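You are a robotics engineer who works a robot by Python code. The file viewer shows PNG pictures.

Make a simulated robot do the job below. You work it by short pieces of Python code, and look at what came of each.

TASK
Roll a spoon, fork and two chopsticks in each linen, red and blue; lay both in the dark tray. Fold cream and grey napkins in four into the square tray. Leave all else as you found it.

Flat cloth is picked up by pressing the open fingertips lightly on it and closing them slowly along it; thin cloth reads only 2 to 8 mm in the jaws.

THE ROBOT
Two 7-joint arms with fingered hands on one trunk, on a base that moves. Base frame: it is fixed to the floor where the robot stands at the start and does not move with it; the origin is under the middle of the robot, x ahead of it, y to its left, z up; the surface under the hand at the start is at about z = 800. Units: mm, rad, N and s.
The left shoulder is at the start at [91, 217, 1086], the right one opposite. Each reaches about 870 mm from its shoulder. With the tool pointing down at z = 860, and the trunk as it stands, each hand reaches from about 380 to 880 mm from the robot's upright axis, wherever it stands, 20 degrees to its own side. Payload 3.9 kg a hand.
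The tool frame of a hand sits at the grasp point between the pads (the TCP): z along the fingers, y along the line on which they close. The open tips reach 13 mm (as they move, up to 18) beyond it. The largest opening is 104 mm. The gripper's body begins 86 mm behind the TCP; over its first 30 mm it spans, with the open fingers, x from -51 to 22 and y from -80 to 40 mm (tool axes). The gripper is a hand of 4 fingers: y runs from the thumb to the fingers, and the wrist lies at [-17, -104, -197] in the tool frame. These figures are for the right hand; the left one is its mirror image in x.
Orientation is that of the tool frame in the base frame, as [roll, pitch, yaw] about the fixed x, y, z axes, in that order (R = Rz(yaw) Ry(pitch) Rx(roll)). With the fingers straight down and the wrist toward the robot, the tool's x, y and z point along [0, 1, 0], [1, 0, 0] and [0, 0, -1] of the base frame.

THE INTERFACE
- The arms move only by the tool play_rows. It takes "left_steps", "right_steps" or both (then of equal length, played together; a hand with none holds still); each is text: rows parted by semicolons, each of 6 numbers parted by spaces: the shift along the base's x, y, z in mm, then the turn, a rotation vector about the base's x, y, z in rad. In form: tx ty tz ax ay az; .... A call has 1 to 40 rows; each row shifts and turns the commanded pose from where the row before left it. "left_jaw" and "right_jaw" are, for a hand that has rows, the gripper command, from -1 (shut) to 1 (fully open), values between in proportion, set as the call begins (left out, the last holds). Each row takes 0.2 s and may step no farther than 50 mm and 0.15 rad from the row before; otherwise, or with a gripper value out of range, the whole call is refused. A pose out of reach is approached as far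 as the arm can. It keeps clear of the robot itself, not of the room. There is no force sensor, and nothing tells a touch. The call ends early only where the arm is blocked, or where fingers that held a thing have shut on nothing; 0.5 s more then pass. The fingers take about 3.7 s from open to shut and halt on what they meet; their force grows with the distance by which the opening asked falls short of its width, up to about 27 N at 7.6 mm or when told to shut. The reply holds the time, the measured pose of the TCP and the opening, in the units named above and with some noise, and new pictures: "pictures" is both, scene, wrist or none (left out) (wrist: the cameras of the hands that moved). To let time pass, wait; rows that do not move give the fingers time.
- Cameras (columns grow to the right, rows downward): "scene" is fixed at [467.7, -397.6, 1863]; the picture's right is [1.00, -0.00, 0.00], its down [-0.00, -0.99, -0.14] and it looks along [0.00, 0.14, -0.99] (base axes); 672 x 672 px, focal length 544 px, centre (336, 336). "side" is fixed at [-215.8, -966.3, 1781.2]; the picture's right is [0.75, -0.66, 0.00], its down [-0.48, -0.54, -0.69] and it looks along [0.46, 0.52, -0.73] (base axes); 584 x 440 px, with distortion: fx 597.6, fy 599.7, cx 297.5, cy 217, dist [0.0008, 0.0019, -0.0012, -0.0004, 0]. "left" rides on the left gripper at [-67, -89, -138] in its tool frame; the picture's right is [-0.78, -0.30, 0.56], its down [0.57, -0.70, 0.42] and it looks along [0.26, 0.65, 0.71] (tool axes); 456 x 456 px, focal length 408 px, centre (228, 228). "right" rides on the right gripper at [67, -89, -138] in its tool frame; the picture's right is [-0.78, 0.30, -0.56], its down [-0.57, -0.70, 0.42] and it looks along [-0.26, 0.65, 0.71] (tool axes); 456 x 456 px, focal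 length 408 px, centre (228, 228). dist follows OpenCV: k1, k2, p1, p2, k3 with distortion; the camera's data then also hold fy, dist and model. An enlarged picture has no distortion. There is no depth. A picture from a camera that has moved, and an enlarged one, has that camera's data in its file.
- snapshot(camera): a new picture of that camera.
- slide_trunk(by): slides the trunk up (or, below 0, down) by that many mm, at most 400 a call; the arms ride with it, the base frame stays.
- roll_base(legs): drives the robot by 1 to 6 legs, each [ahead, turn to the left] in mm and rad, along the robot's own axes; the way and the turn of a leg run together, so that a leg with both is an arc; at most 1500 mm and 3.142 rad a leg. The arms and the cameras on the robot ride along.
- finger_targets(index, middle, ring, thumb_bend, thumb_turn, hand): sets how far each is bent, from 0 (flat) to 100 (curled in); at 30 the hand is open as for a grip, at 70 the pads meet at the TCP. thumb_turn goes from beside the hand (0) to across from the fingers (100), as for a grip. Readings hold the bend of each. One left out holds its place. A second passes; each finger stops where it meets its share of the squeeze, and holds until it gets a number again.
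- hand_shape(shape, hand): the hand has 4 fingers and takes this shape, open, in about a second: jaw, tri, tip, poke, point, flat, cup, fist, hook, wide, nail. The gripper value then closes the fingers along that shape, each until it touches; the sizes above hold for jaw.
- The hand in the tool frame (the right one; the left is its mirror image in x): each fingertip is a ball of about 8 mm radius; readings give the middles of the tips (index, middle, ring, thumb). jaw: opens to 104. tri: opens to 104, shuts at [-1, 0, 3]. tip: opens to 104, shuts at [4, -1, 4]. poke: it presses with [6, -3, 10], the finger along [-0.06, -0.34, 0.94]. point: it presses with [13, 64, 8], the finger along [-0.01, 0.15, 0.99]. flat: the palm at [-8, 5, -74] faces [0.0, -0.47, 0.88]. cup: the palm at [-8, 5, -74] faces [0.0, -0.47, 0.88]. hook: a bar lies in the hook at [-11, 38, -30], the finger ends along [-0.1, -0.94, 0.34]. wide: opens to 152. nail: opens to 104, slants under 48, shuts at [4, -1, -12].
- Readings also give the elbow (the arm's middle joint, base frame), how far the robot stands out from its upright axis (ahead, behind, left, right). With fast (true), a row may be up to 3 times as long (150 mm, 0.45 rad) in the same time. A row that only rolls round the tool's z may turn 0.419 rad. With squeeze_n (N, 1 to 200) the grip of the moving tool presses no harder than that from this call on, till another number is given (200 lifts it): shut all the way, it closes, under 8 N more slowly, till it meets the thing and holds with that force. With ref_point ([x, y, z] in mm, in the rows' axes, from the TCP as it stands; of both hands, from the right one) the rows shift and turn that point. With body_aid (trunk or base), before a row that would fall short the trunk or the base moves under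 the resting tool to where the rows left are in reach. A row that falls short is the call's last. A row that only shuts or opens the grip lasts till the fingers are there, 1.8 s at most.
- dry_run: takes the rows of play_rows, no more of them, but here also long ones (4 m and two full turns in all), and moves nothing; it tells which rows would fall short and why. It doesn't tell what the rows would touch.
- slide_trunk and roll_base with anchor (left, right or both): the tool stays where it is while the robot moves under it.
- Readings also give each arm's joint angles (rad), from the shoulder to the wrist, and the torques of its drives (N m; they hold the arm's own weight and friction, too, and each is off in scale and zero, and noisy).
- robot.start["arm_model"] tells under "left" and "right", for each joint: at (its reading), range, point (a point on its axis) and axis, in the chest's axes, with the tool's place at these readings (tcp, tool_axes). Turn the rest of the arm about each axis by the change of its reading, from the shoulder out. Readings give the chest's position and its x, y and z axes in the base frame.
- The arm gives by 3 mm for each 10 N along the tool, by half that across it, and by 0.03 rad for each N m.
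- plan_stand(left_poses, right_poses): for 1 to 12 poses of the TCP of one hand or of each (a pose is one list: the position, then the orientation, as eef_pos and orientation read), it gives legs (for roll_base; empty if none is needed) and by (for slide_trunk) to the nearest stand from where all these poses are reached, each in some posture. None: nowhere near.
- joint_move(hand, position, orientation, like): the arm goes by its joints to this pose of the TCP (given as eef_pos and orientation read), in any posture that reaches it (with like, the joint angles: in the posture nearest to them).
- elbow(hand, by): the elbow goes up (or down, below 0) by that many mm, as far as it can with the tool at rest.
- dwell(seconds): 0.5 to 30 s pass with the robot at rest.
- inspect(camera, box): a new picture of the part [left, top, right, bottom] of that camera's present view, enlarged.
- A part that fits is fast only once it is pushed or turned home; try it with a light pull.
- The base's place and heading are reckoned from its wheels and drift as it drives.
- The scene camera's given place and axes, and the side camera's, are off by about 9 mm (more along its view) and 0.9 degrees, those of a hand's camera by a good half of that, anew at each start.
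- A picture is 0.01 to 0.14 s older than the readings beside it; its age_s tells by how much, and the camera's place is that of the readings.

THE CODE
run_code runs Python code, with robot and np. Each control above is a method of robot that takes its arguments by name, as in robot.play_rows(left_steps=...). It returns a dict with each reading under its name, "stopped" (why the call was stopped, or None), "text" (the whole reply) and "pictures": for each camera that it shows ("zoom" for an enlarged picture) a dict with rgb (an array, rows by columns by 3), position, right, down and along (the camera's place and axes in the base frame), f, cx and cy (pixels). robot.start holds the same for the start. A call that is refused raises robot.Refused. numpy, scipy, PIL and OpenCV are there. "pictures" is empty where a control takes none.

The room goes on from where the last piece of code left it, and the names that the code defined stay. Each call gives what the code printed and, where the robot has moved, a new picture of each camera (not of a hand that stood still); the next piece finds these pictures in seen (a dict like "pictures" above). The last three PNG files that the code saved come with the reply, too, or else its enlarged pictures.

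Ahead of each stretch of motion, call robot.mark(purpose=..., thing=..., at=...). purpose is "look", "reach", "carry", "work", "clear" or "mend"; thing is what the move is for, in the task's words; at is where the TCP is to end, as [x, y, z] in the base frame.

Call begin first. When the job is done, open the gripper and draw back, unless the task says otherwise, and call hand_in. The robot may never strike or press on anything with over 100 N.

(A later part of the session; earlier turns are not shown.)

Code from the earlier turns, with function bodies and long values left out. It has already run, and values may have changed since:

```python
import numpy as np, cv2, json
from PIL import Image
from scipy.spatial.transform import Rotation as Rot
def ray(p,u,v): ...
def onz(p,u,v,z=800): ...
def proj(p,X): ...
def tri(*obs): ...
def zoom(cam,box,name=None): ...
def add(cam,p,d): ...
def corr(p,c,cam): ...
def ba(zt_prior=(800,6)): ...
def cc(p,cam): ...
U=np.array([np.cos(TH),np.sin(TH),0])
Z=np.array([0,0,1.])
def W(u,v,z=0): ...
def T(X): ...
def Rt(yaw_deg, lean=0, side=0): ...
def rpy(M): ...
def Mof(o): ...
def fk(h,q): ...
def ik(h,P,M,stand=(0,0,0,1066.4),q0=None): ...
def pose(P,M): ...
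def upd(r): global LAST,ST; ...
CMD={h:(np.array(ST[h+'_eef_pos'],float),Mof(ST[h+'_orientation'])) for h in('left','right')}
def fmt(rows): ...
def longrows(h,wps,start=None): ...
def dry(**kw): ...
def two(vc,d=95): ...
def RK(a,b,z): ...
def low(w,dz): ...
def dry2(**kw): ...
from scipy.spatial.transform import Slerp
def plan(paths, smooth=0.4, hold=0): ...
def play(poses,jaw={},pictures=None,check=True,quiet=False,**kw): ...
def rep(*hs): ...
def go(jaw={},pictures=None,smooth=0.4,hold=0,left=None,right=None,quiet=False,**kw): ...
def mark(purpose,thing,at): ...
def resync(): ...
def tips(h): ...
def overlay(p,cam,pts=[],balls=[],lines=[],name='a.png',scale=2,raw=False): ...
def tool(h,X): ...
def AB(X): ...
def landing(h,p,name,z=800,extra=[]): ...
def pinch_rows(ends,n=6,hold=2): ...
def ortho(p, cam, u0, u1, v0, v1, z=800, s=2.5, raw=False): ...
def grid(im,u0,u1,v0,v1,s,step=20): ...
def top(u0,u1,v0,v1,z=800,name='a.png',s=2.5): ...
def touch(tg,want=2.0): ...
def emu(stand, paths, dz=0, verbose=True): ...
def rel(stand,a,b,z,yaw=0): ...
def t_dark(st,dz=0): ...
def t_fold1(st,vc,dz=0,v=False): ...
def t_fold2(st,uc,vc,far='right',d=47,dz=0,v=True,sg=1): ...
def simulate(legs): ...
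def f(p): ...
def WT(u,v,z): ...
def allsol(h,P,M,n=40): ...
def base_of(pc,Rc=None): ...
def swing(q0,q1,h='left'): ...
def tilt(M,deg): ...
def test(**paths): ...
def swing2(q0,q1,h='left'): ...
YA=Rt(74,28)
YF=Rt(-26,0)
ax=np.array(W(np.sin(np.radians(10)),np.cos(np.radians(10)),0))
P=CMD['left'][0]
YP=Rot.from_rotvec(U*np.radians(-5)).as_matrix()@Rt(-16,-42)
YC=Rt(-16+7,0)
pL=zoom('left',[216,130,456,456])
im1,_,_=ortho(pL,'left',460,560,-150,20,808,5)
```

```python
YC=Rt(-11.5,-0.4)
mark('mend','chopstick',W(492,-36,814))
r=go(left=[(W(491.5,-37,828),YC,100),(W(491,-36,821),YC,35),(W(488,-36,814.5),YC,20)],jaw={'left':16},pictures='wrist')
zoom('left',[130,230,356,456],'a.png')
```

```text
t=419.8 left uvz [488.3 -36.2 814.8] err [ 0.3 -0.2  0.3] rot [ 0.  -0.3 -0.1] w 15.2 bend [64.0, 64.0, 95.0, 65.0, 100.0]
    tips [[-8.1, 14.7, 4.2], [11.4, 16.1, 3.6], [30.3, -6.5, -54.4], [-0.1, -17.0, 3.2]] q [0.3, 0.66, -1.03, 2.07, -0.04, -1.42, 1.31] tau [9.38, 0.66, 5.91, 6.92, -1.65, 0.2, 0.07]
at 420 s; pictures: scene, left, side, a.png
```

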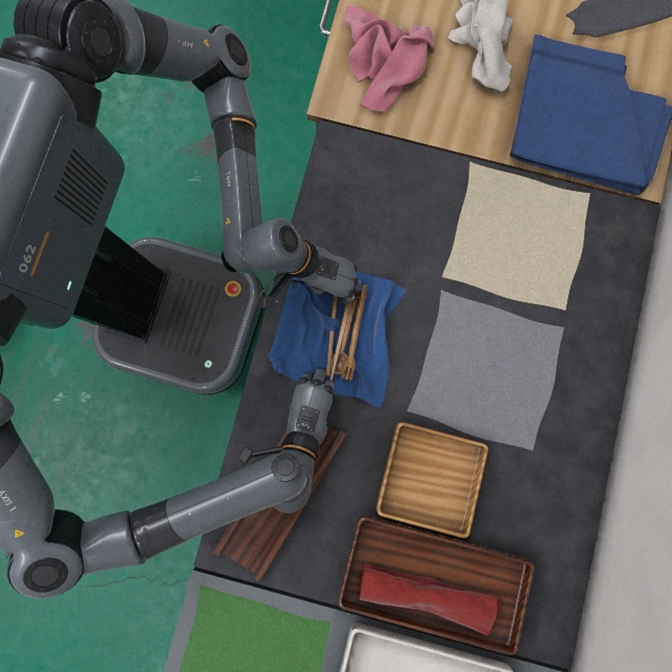

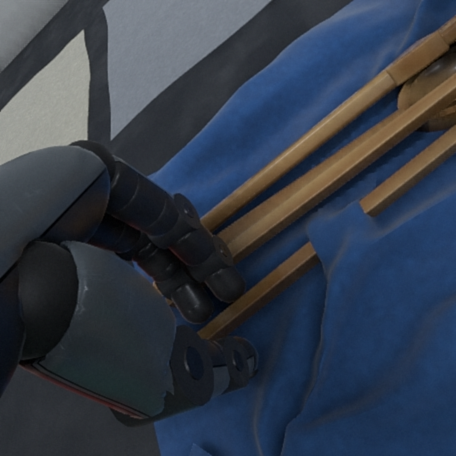

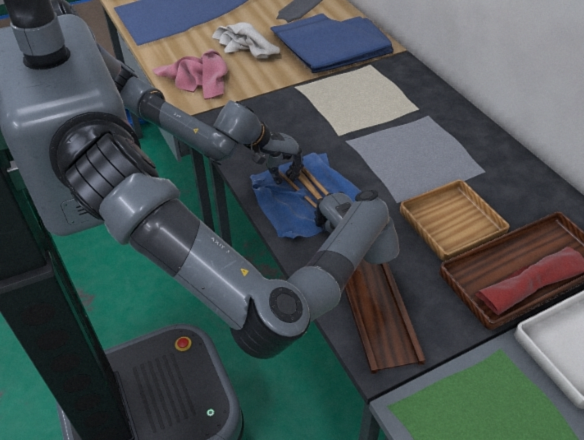

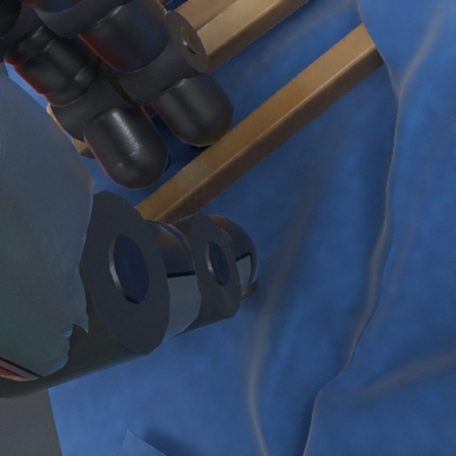

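```python
mark('mend','chopstick',W(488,4,816))
r=play(pinch_rows({'left':W(3,0,-0.7)},n=3,hold=1),jaw={'left':0},squeeze_n=8,check=False)
P=CMD['left'][0]; axc=np.array(W(-np.sin(np.radians(6)),np.cos(np.radians(6)),0))
r=go(left=[(P+axc*40+Z*3,Rt(-10,-0.4),45)],pictures='wrist')
top(440,620,-240,60,z=808,name='a.png',s=3); zoom('left',[130,130,456,456],'b.png')
```

```text
t=421.9 left uvz [491.4 -36.4 815.7] err [ 0.4 -0.4  1.9] rot [-0.1 -0.4 -0. ] w 0.0 bend [68.0, 70.0, 97.0, 70.0, 100.0]
    tips [[-7.3, 8.9, 5.5], [10.6, 8.2, 3.4], [30.2, -6.4, -56.9], [0.6, -9.6, 3.5]] q [0.31, 0.66, -1.03, 2.06, -0.03, -1.42, 1.31] tau [8.79, 1.27, 4.87, 6.21, -0.93, -0.08, 0.0]
t=423.9 left uvz [487.3   3.7 818.4] err [ 0.5 -0.1  1.6] rot [-0.1 -0.3 -0.2] w 0.0 bend [70.0, 71.0, 100.0, 70.0, 100.0]
    tips [[-6.5, 6.1, 4.4], [11.2, 5.3, 2.8], [29.8, -6.4, -61.4], [-0.2, -5.2, 1.3]] q [0.25, 0.77, -0.98, 2.13, -0.0, -1.38, 1.31] tau [8.51, 2.89, 5.7, 5.87, -1.2, -0.04, -0.03]
at 425 s; pictures: scene, left, side, a.png, b.png
```

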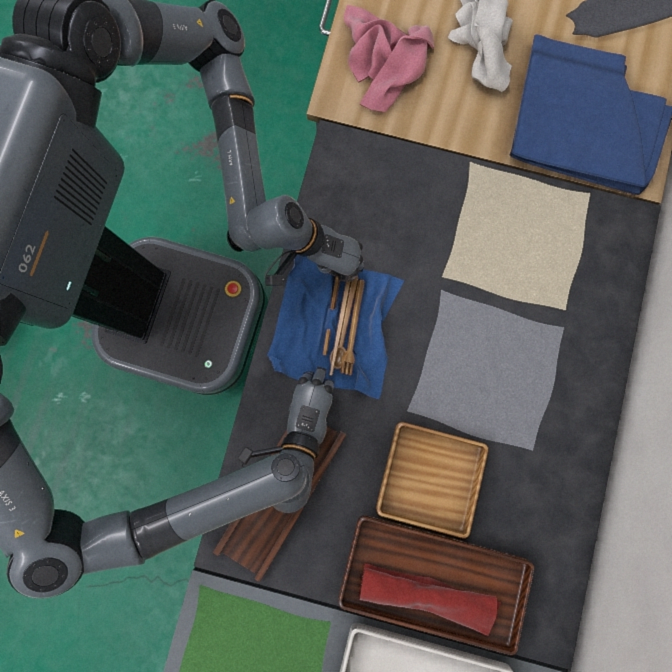

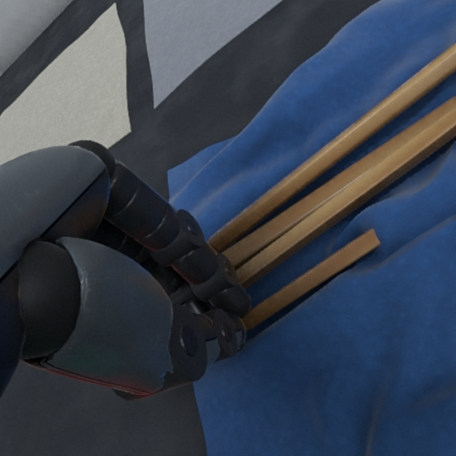

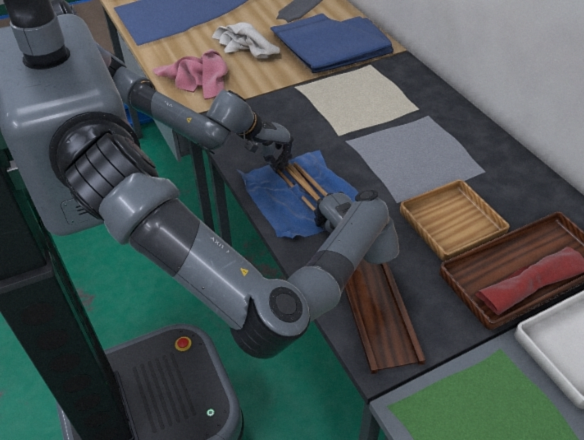

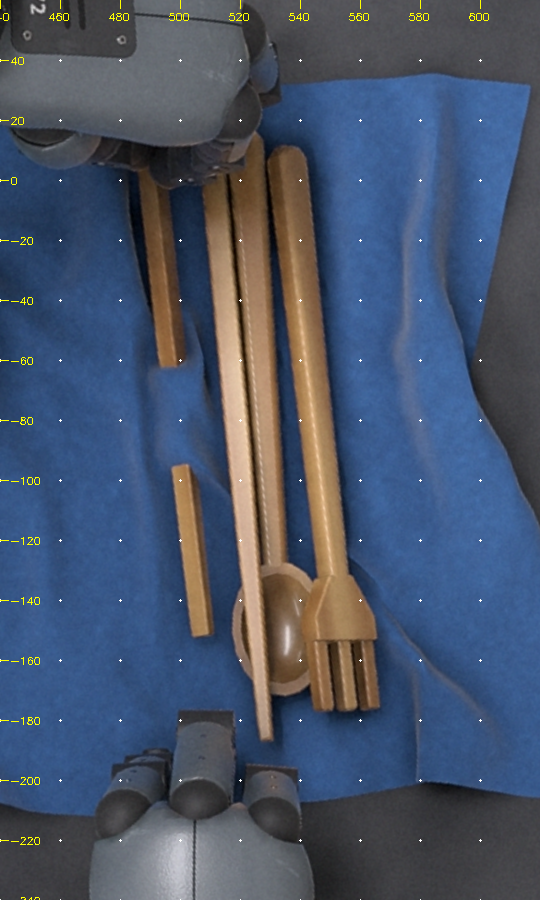

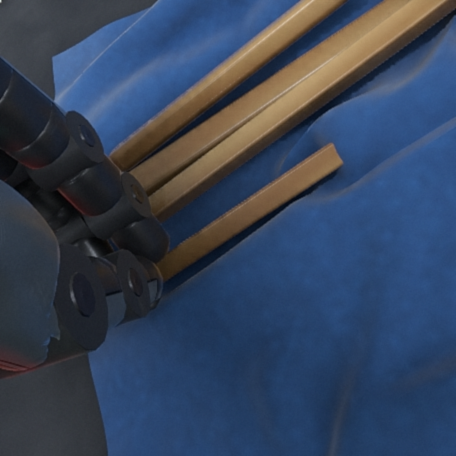

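```python
P=CMD['left'][0]
mark('mend','chopstick',P+axc*100-Z*1.2)
r=go(left=[(P+axc*100-Z*1.2,Rt(-10,-0.4),50)],pictures='wrist')
top(420,620,-240,120,z=806,name='a.png',s=2.5)
```

```text
t=428.4 left uvz [476.4 103.4 817.5] err [0.1 0.2 1.9] rot [-0.1 -0.2 -0.2] w 0.0 bend [70.0, 71.0, 100.0, 70.0, 100.0]
    tips [[-6.5, 6.1, 4.4], [11.2, 5.3, 2.8], [29.8, -6.4, -61.4], [-0.2, -5.2, 1.3]] q [0.06, 1.06, -0.8, 2.23, 0.09, -1.16, 1.29] tau [6.64, 6.28, 5.98, 5.02, -1.16, -0.09, -0.03]
at 429 s; pictures: scene, left, side, a.png
```

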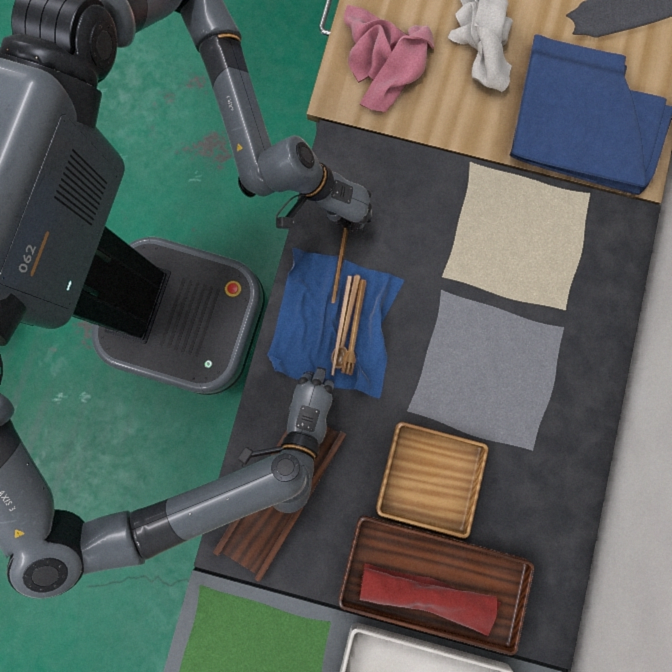

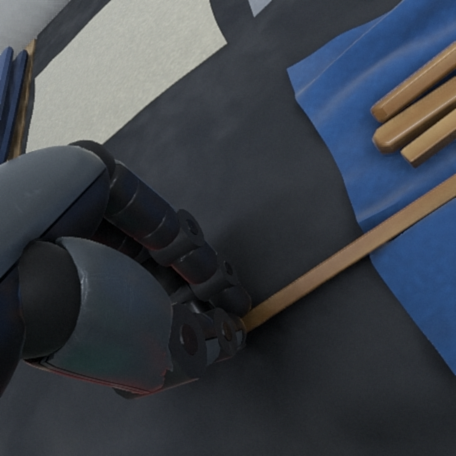

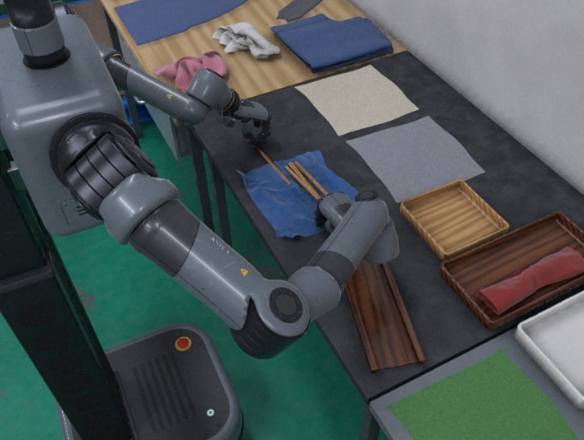

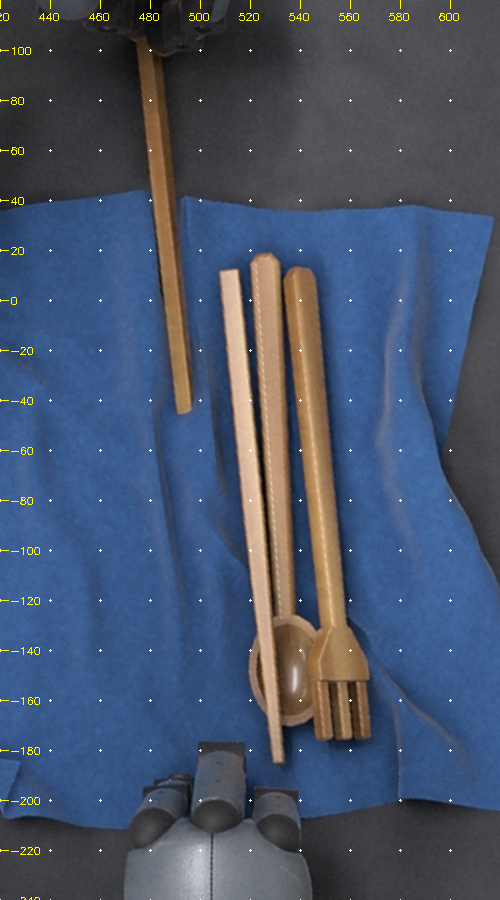

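```python
YC=Rt(-10,0)
mark('mend','chopstick',W(481,64,835))
r=go(left=[(W(476.5,102,828),YC,80),(W(481,64,838),YC,120)],quiet=True)
r=upd(robot.hand_shape(shape='nail',hand='left')); rep('left')
r=go(left=[(W(481,64,818),YC,-2.6)],jaw={'left':18},pictures='wrist',squeeze_n=5)
pL=zoom('left',[180,170,456,456],'b.png'); im1,_,_=ortho(pL,'left',450,530,-20,110,804,6); Image.fromarray(grid(im1,450,530,-20,110,6)).save('a.png')
print(T(tips('left')))
```

```text
t=431.9 left uvz [480.7  64.3 838.5] err [-0.3  0.3  0.5] rot [-0.1  0.2 -0.2] w 98.0 bend [33.0, 92.0, 95.0, 32.0, 98.0]
    tips [[-11.9, 54.5, 3.9], [10.3, -3.9, -45.4], [30.2, -7.2, -53.1], [0.1, -56.9, 2.5]] q [0.15, 0.96, -0.84, 2.26, 0.09, -1.3, 1.28] tau [8.89, 4.3, 6.55, 6.21, -1.49, 0.16, 0.01]
t=437.8 left uvz [481.   64.2 819.2] err [0.  0.2 1.2] rot [-0.1  0.2 -0.2] w 19.2 bend [73.0, 93.0, 95.0, 50.0, 100.0]
    tips [[-9.5, 15.8, -12.0], [10.8, -3.7, -45.7], [30.2, -7.2, -53.1], [-1.2, -17.6, -12.7]] q [0.14, 0.95, -0.88, 2.21, 0.06, -1.26, 1.3] tau [8.25, 4.73, 6.77, 6.32, -1.58, 0.01, 0.09]
[[497.8  56.4 831.2]
 [476.4  74.7 864.9]
 [471.   93.6 872.3]
 [463.7  61.2 832. ]]
at 438 s; pictures: scene, left, side, b.png, a.png
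```

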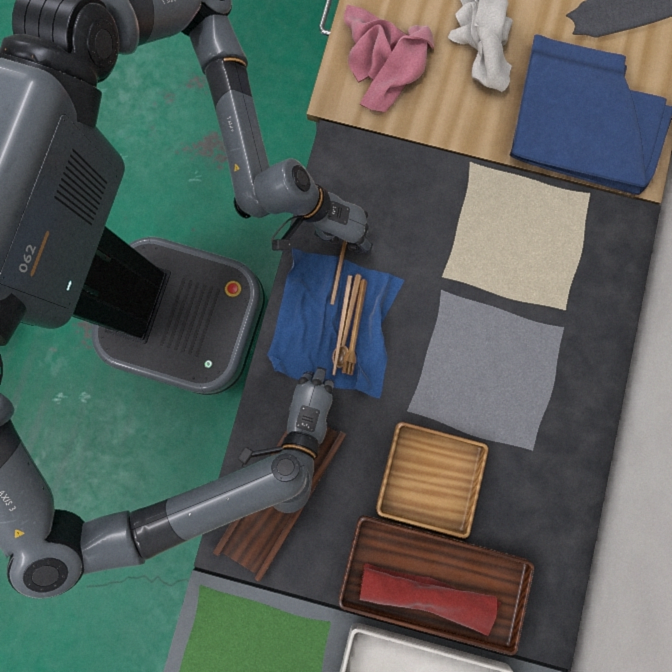

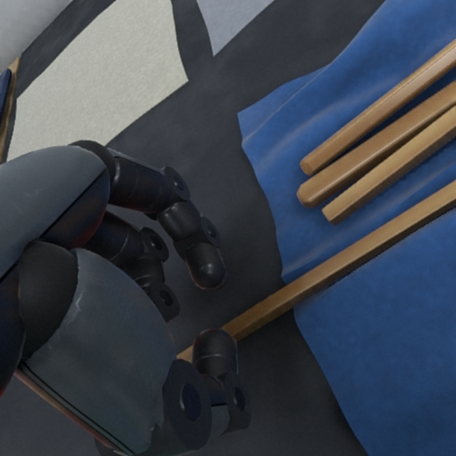

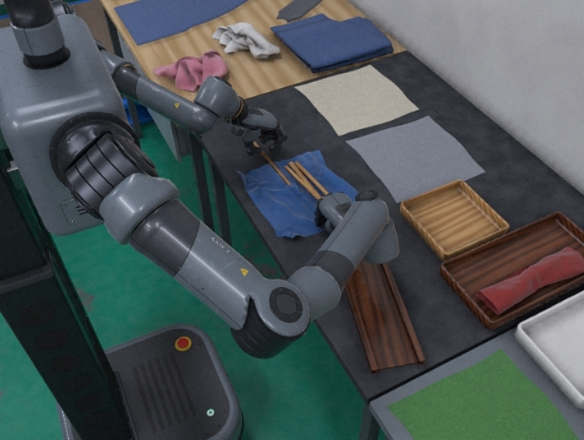

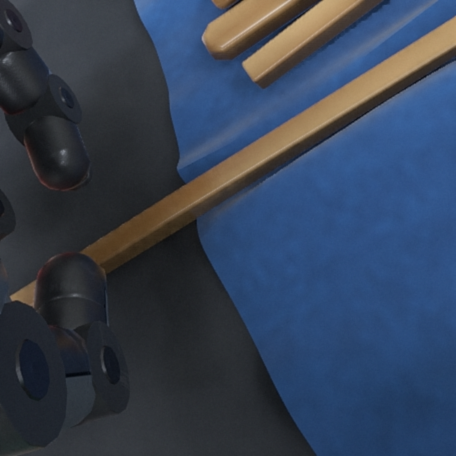

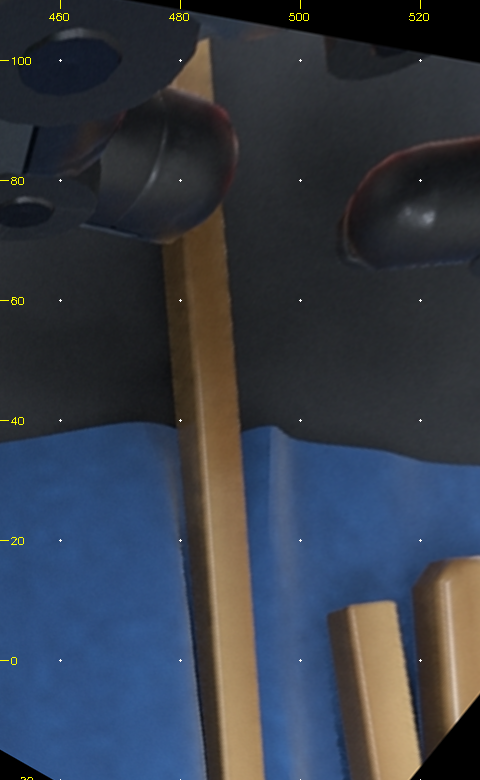

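```python
mark('mend','chopstick',W(483.5,63,797))
touch({'left':(483.5,63,797.5,YC)},want=1.2)
r=play(pinch_rows({'left':[0,0,0]},n=2,hold=1),jaw={'left':0},squeeze_n=5,check=False)
P=CMD['left'][0]
r=go(left=[(P+Z*30,YC,40)],pictures='wrist')
top(420,620,-240,160,z=812,name='a.png',s=2.5); print(T(tips('left')))
```

```text
give {'left': 1.5} {'left': 797.5}
t=441.9 left uvz [483.5  63.2 799.2] err [0.  0.2 1.7] rot [-0.1  0.1 -0.1] w 2.4 bend [75.0, 98.0, 100.0, 51.0, 100.0]
    tips [[-7.5, 7.0, -12.1], [10.0, -3.3, -53.6], [29.9, -5.7, -61.1], [0.8, -11.1, -13.1]] q [0.13, 0.92, -0.9, 2.14, 0.02, -1.22, 1.3] tau [8.83, 4.69, 6.28, 6.32, -1.2, 0.06, 0.02]
t=443.7 left uvz [482.8  63.9 827.9] err [-0.7  0.9  0.4] rot [-0.1  0.2 -0.2] w 1.6 bend [75.0, 99.0, 100.0, 51.0, 100.0]
    tips [[-7.5, 7.0, -12.1], [11.6, -2.2, -54.4], [30.0, -5.1, -61.9], [0.8, -11.1, -13.1]] q [0.15, 0.96, -0.87, 2.22, 0.08, -1.28, 1.29] tau [9.31, 4.45, 6.91, 6.12, -1.45, 0.05, -0.02]
[[490.6  57.1 840. ]
 [479.6  75.3 882.3]
 [474.9  93.3 889.8]
 [471.7  63.6 841. ]]
at 444 s; pictures: scene, left, side, a.png
```

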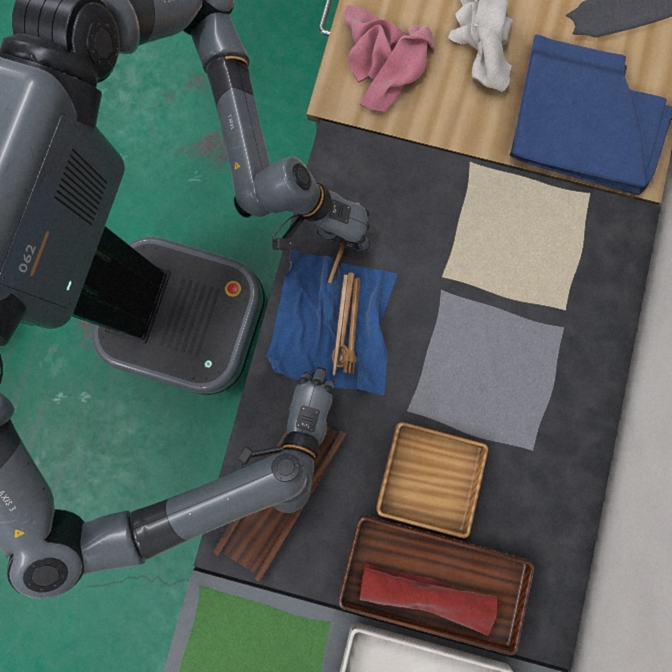

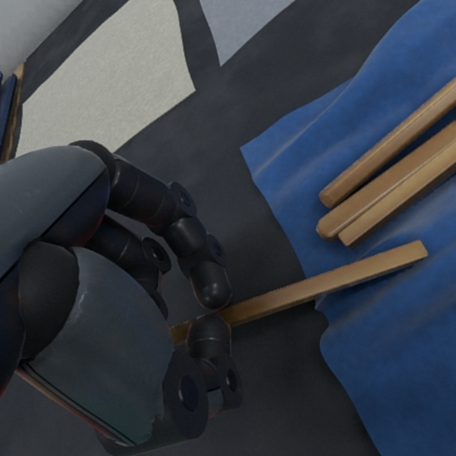

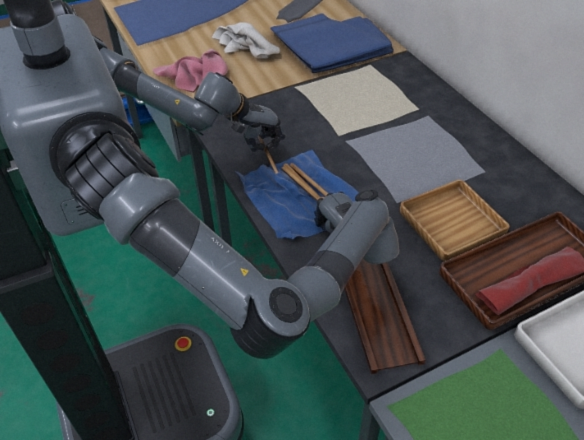

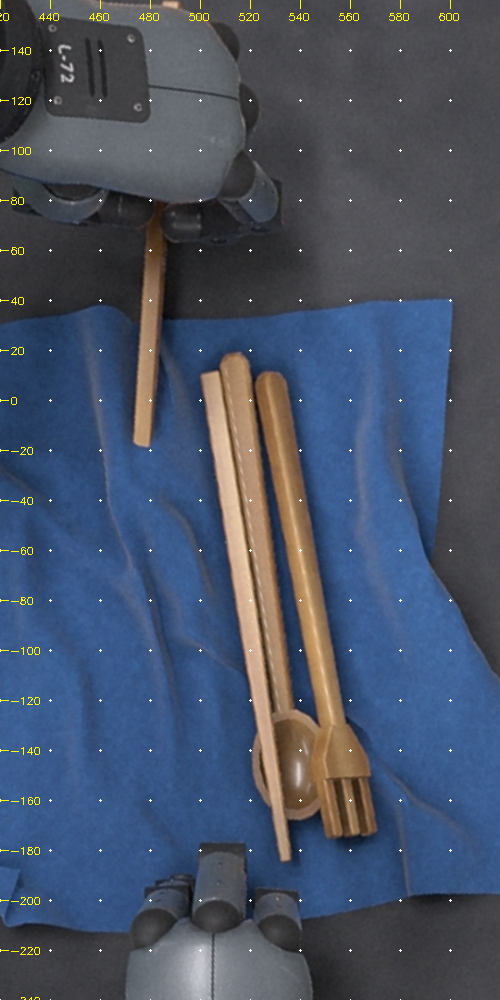

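```python
pL=zoom('left',[150,170,456,456],'a.png'); pS=zoom('side',[235,115,305,185],'b.png'); pT=zoom('scene',[305,180,385,300],'c.png')
```

```text
at 449 s; pictures: a.png, b.png, c.png
```

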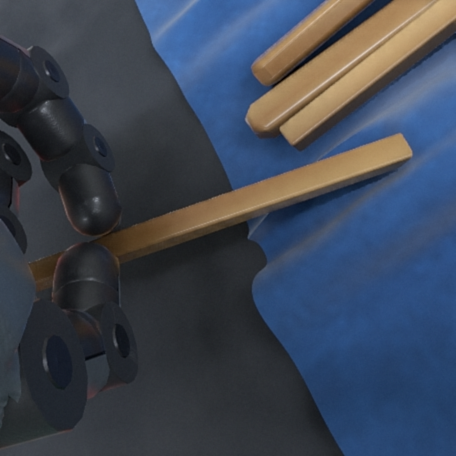

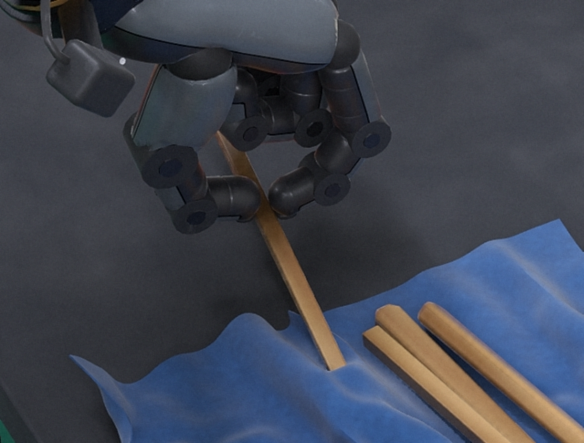

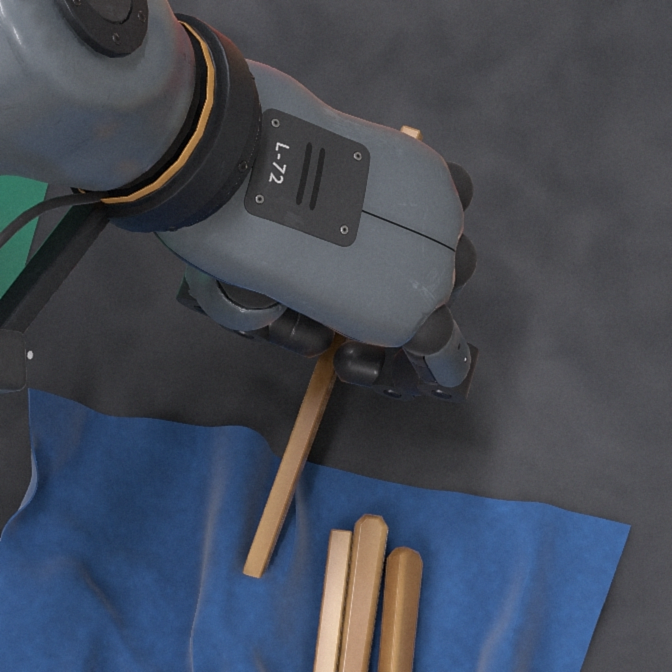

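```python
cL,cS,cT=cc(pL,'left'),cc(pS,'side'),cc(pT,'scene')
X,e=tri((cL,408,146),(cS,337,367),(cT,252,575)); print('tip',T(X),e)
X,e=tri((cS,337,367),(cT,252,575)); print('tip',T(X),e)
X2,e=tri((cL,97,246),(cS,264,207),(cT,333,345)); print('pinch',T(X2),e)
d=(X2-X)/np.linalg.norm(X2-X); print(T(d),np.linalg.norm(X2-X))
for L in (160,170,180,190,200): print(L,T(X+d*L),proj(cT,X+d*L))
```

```text
tip [476.8 -16.2 820.4] [2.6, 0.7, 2.4]
tip [477.9 -13.7 818.3] [0.6, 0.6]
pinch [484.7  67.  832.8] [2.2, 0.5, 1.8]
[0.1 1.  0.2] 82.26184098673333
160 [491.2 143.3 846.5] [411.1 137.4]
170 [492.  153.1 848.2] [421.2 109.9]
180 [492.9 162.9 850. ] [431.3  82.4]
190 [493.7 172.7 851.7] [441.4  54.8]
200 [494.5 182.5 853.5] [451.5  27.3]
at 449 s; pictures: none, as the robot has not moved
```

```python
P=CMD['left'][0]
mark('mend','chopstick',P+W(4,52,0))
r=go(left=[(P+W(4,52,0),YC,40)],pictures='wrist')
top(400,660,-240,160,z=808,name='a.png',s=2.5); pS=zoom('side',[225,105,315,195],'b.png')
```

```text
t=451.7 left uvz [487.1 116.1 828. ] err [-0.4  1.1  0.5] rot [-0.1  0.3 -0.1] w 2.0 bend [75.0, 99.0, 100.0, 52.0, 100.0]
    tips [[-7.5, 7.0, -12.1], [11.6, -2.2, -54.4], [30.0, -5.1, -61.9], [-0.1, -10.1, -13.6]] q [0.07, 1.09, -0.76, 2.23, 0.16, -1.14, 1.26] tau [8.29, 6.58, 7.52, 5.46, -1.56, 0.24, 0.03]
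at 453 s; pictures: scene, left, side, a.png, b.png
```

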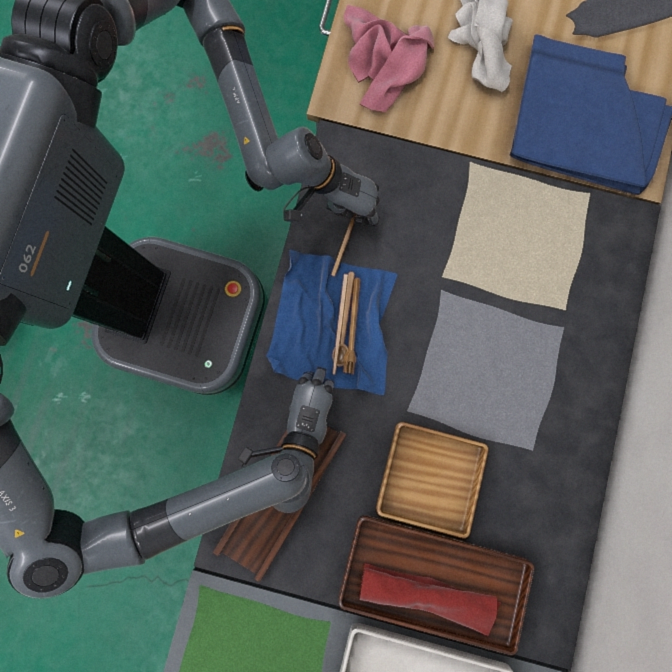

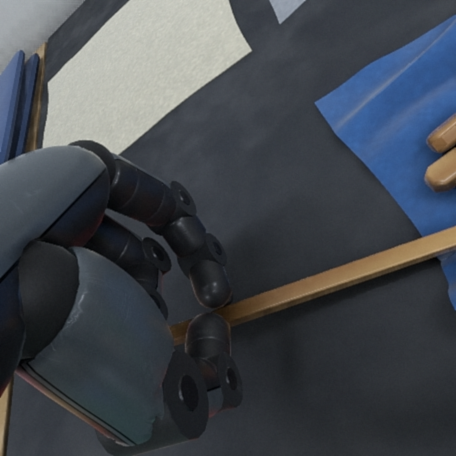

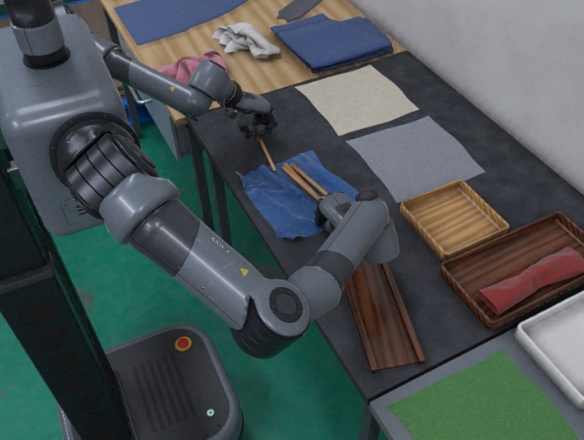

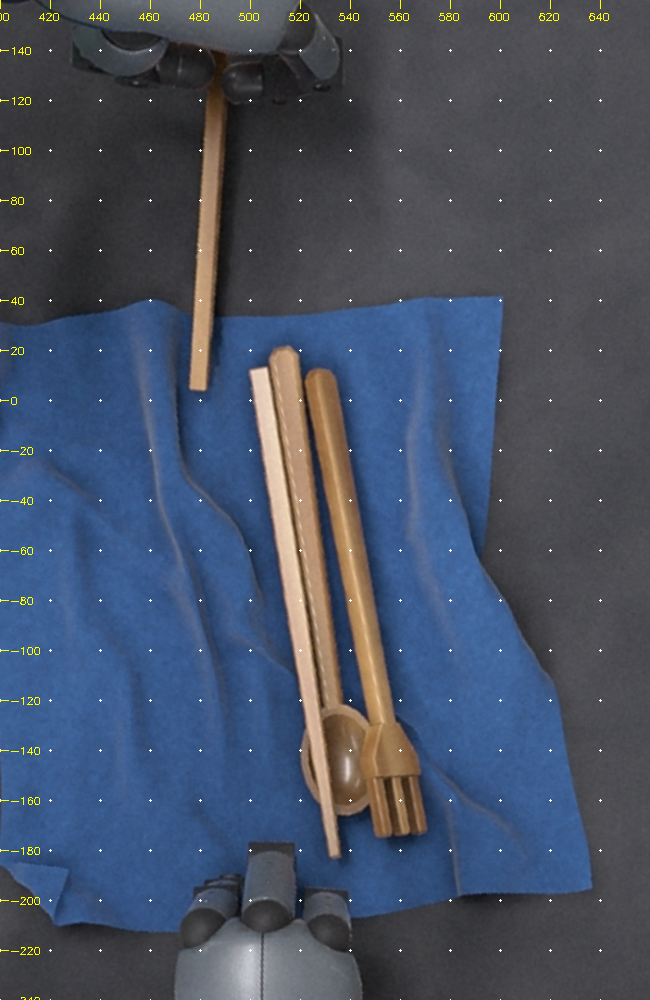

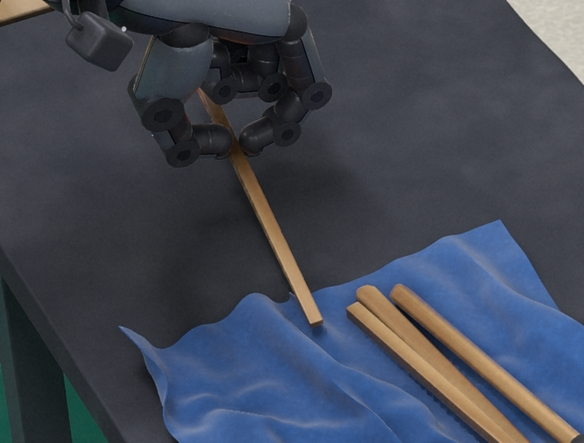

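```python
YK=Rot.from_rotvec(Z*np.radians(12)).as_matrix()@Rot.from_rotvec(U*np.radians(-10.5)).as_matrix()@YC
mark('mend','chopstick',W(528.5,-67,817))
r=go(left=[(W(495,105,840),Slerp([0,1],Rot.from_matrix([YC,YK]))(0.7).as_matrix(),100),(W(527,-58,836),YK,160),(W(528.5,-67,819),YK,50)],pictures='wrist')
top(470,610,-220,60,z=818,name='a.png',s=3.5); pS=zoom('side',[270,140,360,230],'b.png')
```

```text
t=455.8 left uvz [528.8 -66.3 819.7] err [0.3 0.7 0.7] rot [ 0.  -0.3 -0.1] w 2.4 bend [75.0, 99.0, 100.0, 52.0, 100.0]
    tips [[-7.5, 7.0, -12.1], [11.6, -2.2, -54.4], [30.0, -5.1, -61.9], [-0.1, -10.1, -13.6]] q [0.36, 0.55, -1.0, 1.94, -0.02, -1.41, 1.56] tau [11.96, -0.85, 6.2, 6.83, -1.51, 0.11, 0.02]
at 457 s; pictures: scene, left, side, a.png, b.png
```

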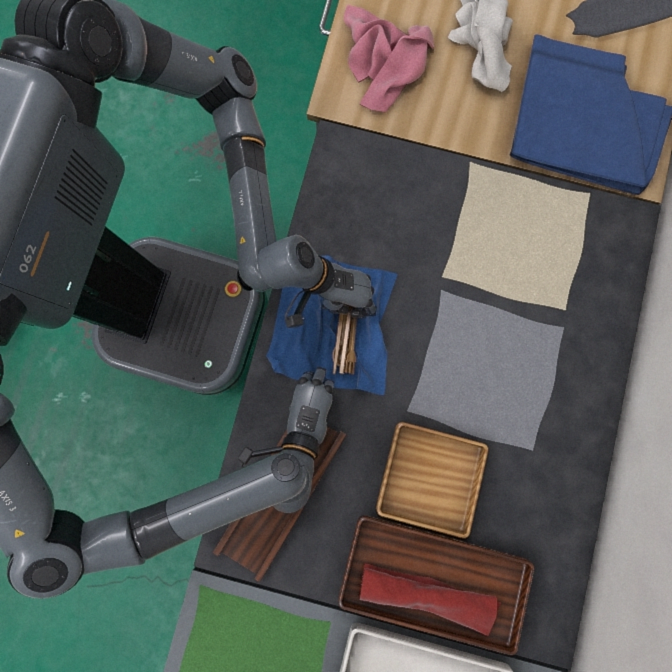

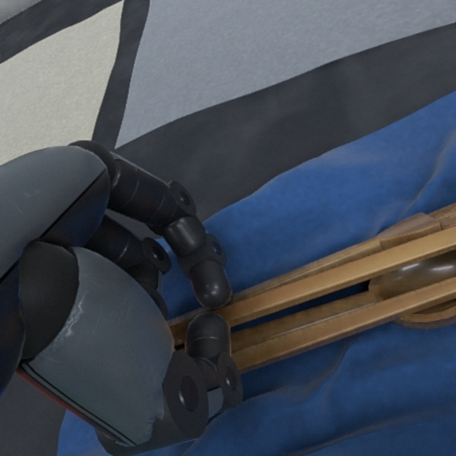

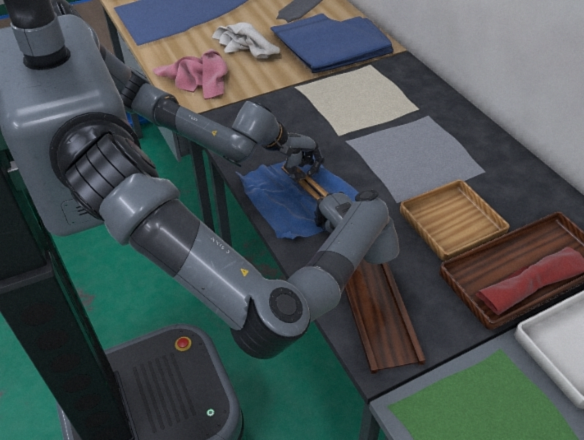

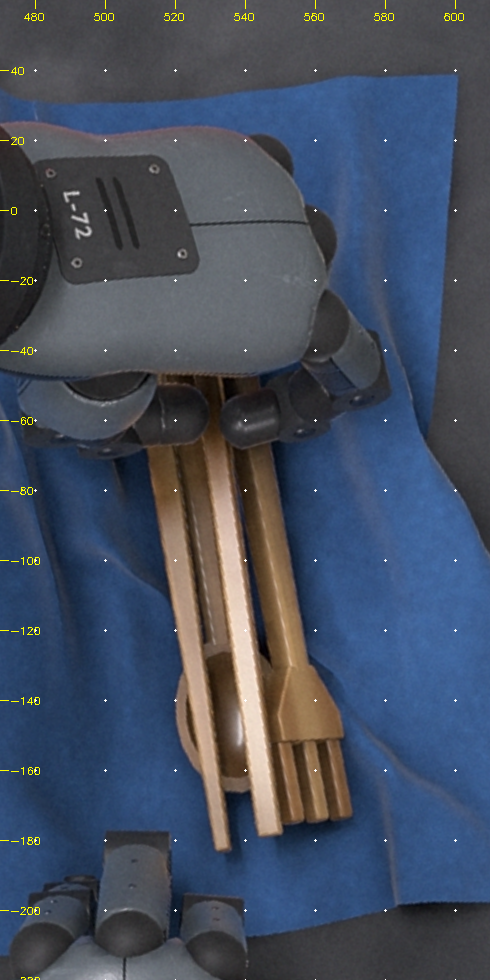

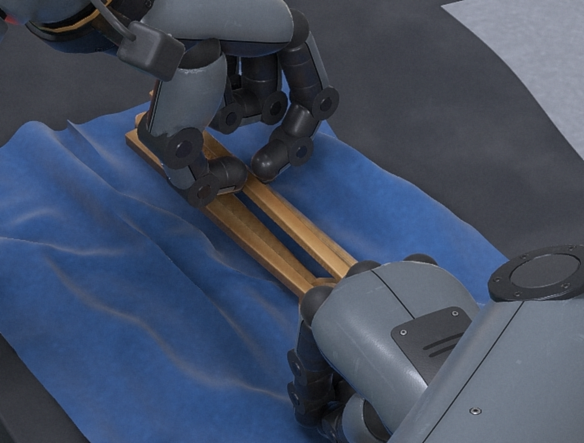

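```python
mark('mend','chopstick',W(526.5,-69,815))
r=go(left=[(W(526.5,-69,815),YK,25)],quiet=True)
r=go(left=[(W(526.5,-69,815),YK,-0.5),(W(527,-68,840),YK,60)],jaw={'left':14},quiet=True,squeeze_n=20)
YG=Rt(-8,-0.4)
mark('reach','blue linen',W(607,-182,850))
r=go(left=[(W(545,-30,862),YG,150),(W(566,18,862),YG,150)],right=[(W(505,-210,850),Rt(60,20),150),(W(607,-182,850),YG,200)],jaw={'left':34,'right':34},quiet=True)
r=upd(robot.hand_shape(shape='tri',hand='left'))
r=go(left=[(W(566,18,842),YG,-2.2)],right=[(W(607,-182,842),YG,-2.2)],jaw={'left':34},pictures='wrist')
landing('right',r['pictures']['right'],'b.png',z=802); landing('left',r['pictures']['left'],'c.png',z=802)
top(360,680,-240,100,z=805,name='a.png',s=2.5)
```

```text
t=469.6 left uvz [566.1  18.8 843.5] err [0.1 0.8 1.5] rot [-0.   0.2  0.1] w 34.4 bend [57.0, 57.0, 95.0, 57.0, 100.0]
    tips [[-9.5, 25.5, 3.5], [11.2, 24.5, 3.7], [29.4, -6.4, -53.4], [0.2, -26.2, 2.7]] q [0.42, 0.74, -0.89, 1.97, 0.18, -1.37, 1.24] tau [12.26, 2.9, 7.37, 5.72, -1.6, 0.22, 0.05]
t=469.6 right uvz [ 606.4 -182.1  842.3] err [-0.6 -0.1  0.3] rot [ 0.2 -0.  -0.1] w 34.4 bend [57.0, 57.0, 95.0, 57.0, 100.0]
    tips [[9.3, 25.2, 4.6], [-11.5, 25.0, 4.0], [-30.5, -6.9, -53.9], [-0.3, -26.1, 2.8]] q [0.61, 0.65, -0.98, 1.78, 0.33, -1.18, 1.01] tau [13.73, 3.09, 7.4, 5.12, -1.29, 0.38, 0.13]
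right tips uvz [[630.0467312803454, -169.43131872897266, 837.5963756305644], [632.7023486733353, -190.06428921638422, 838.1142801851435], [580.557935438779, -185.97679879203687, 839.6448325216188]]
left tips uvz [[592.6055421708699, 12.938064938788877, 839.7300887404394], [588.6950976954092, 33.29003174882301, 839.5406924162662], [540.0656417617874, 15.25385411053716, 841.0776738085199]]
at 470 s; pictures: scene, right, left, side, b.png, c.png, a.png
```

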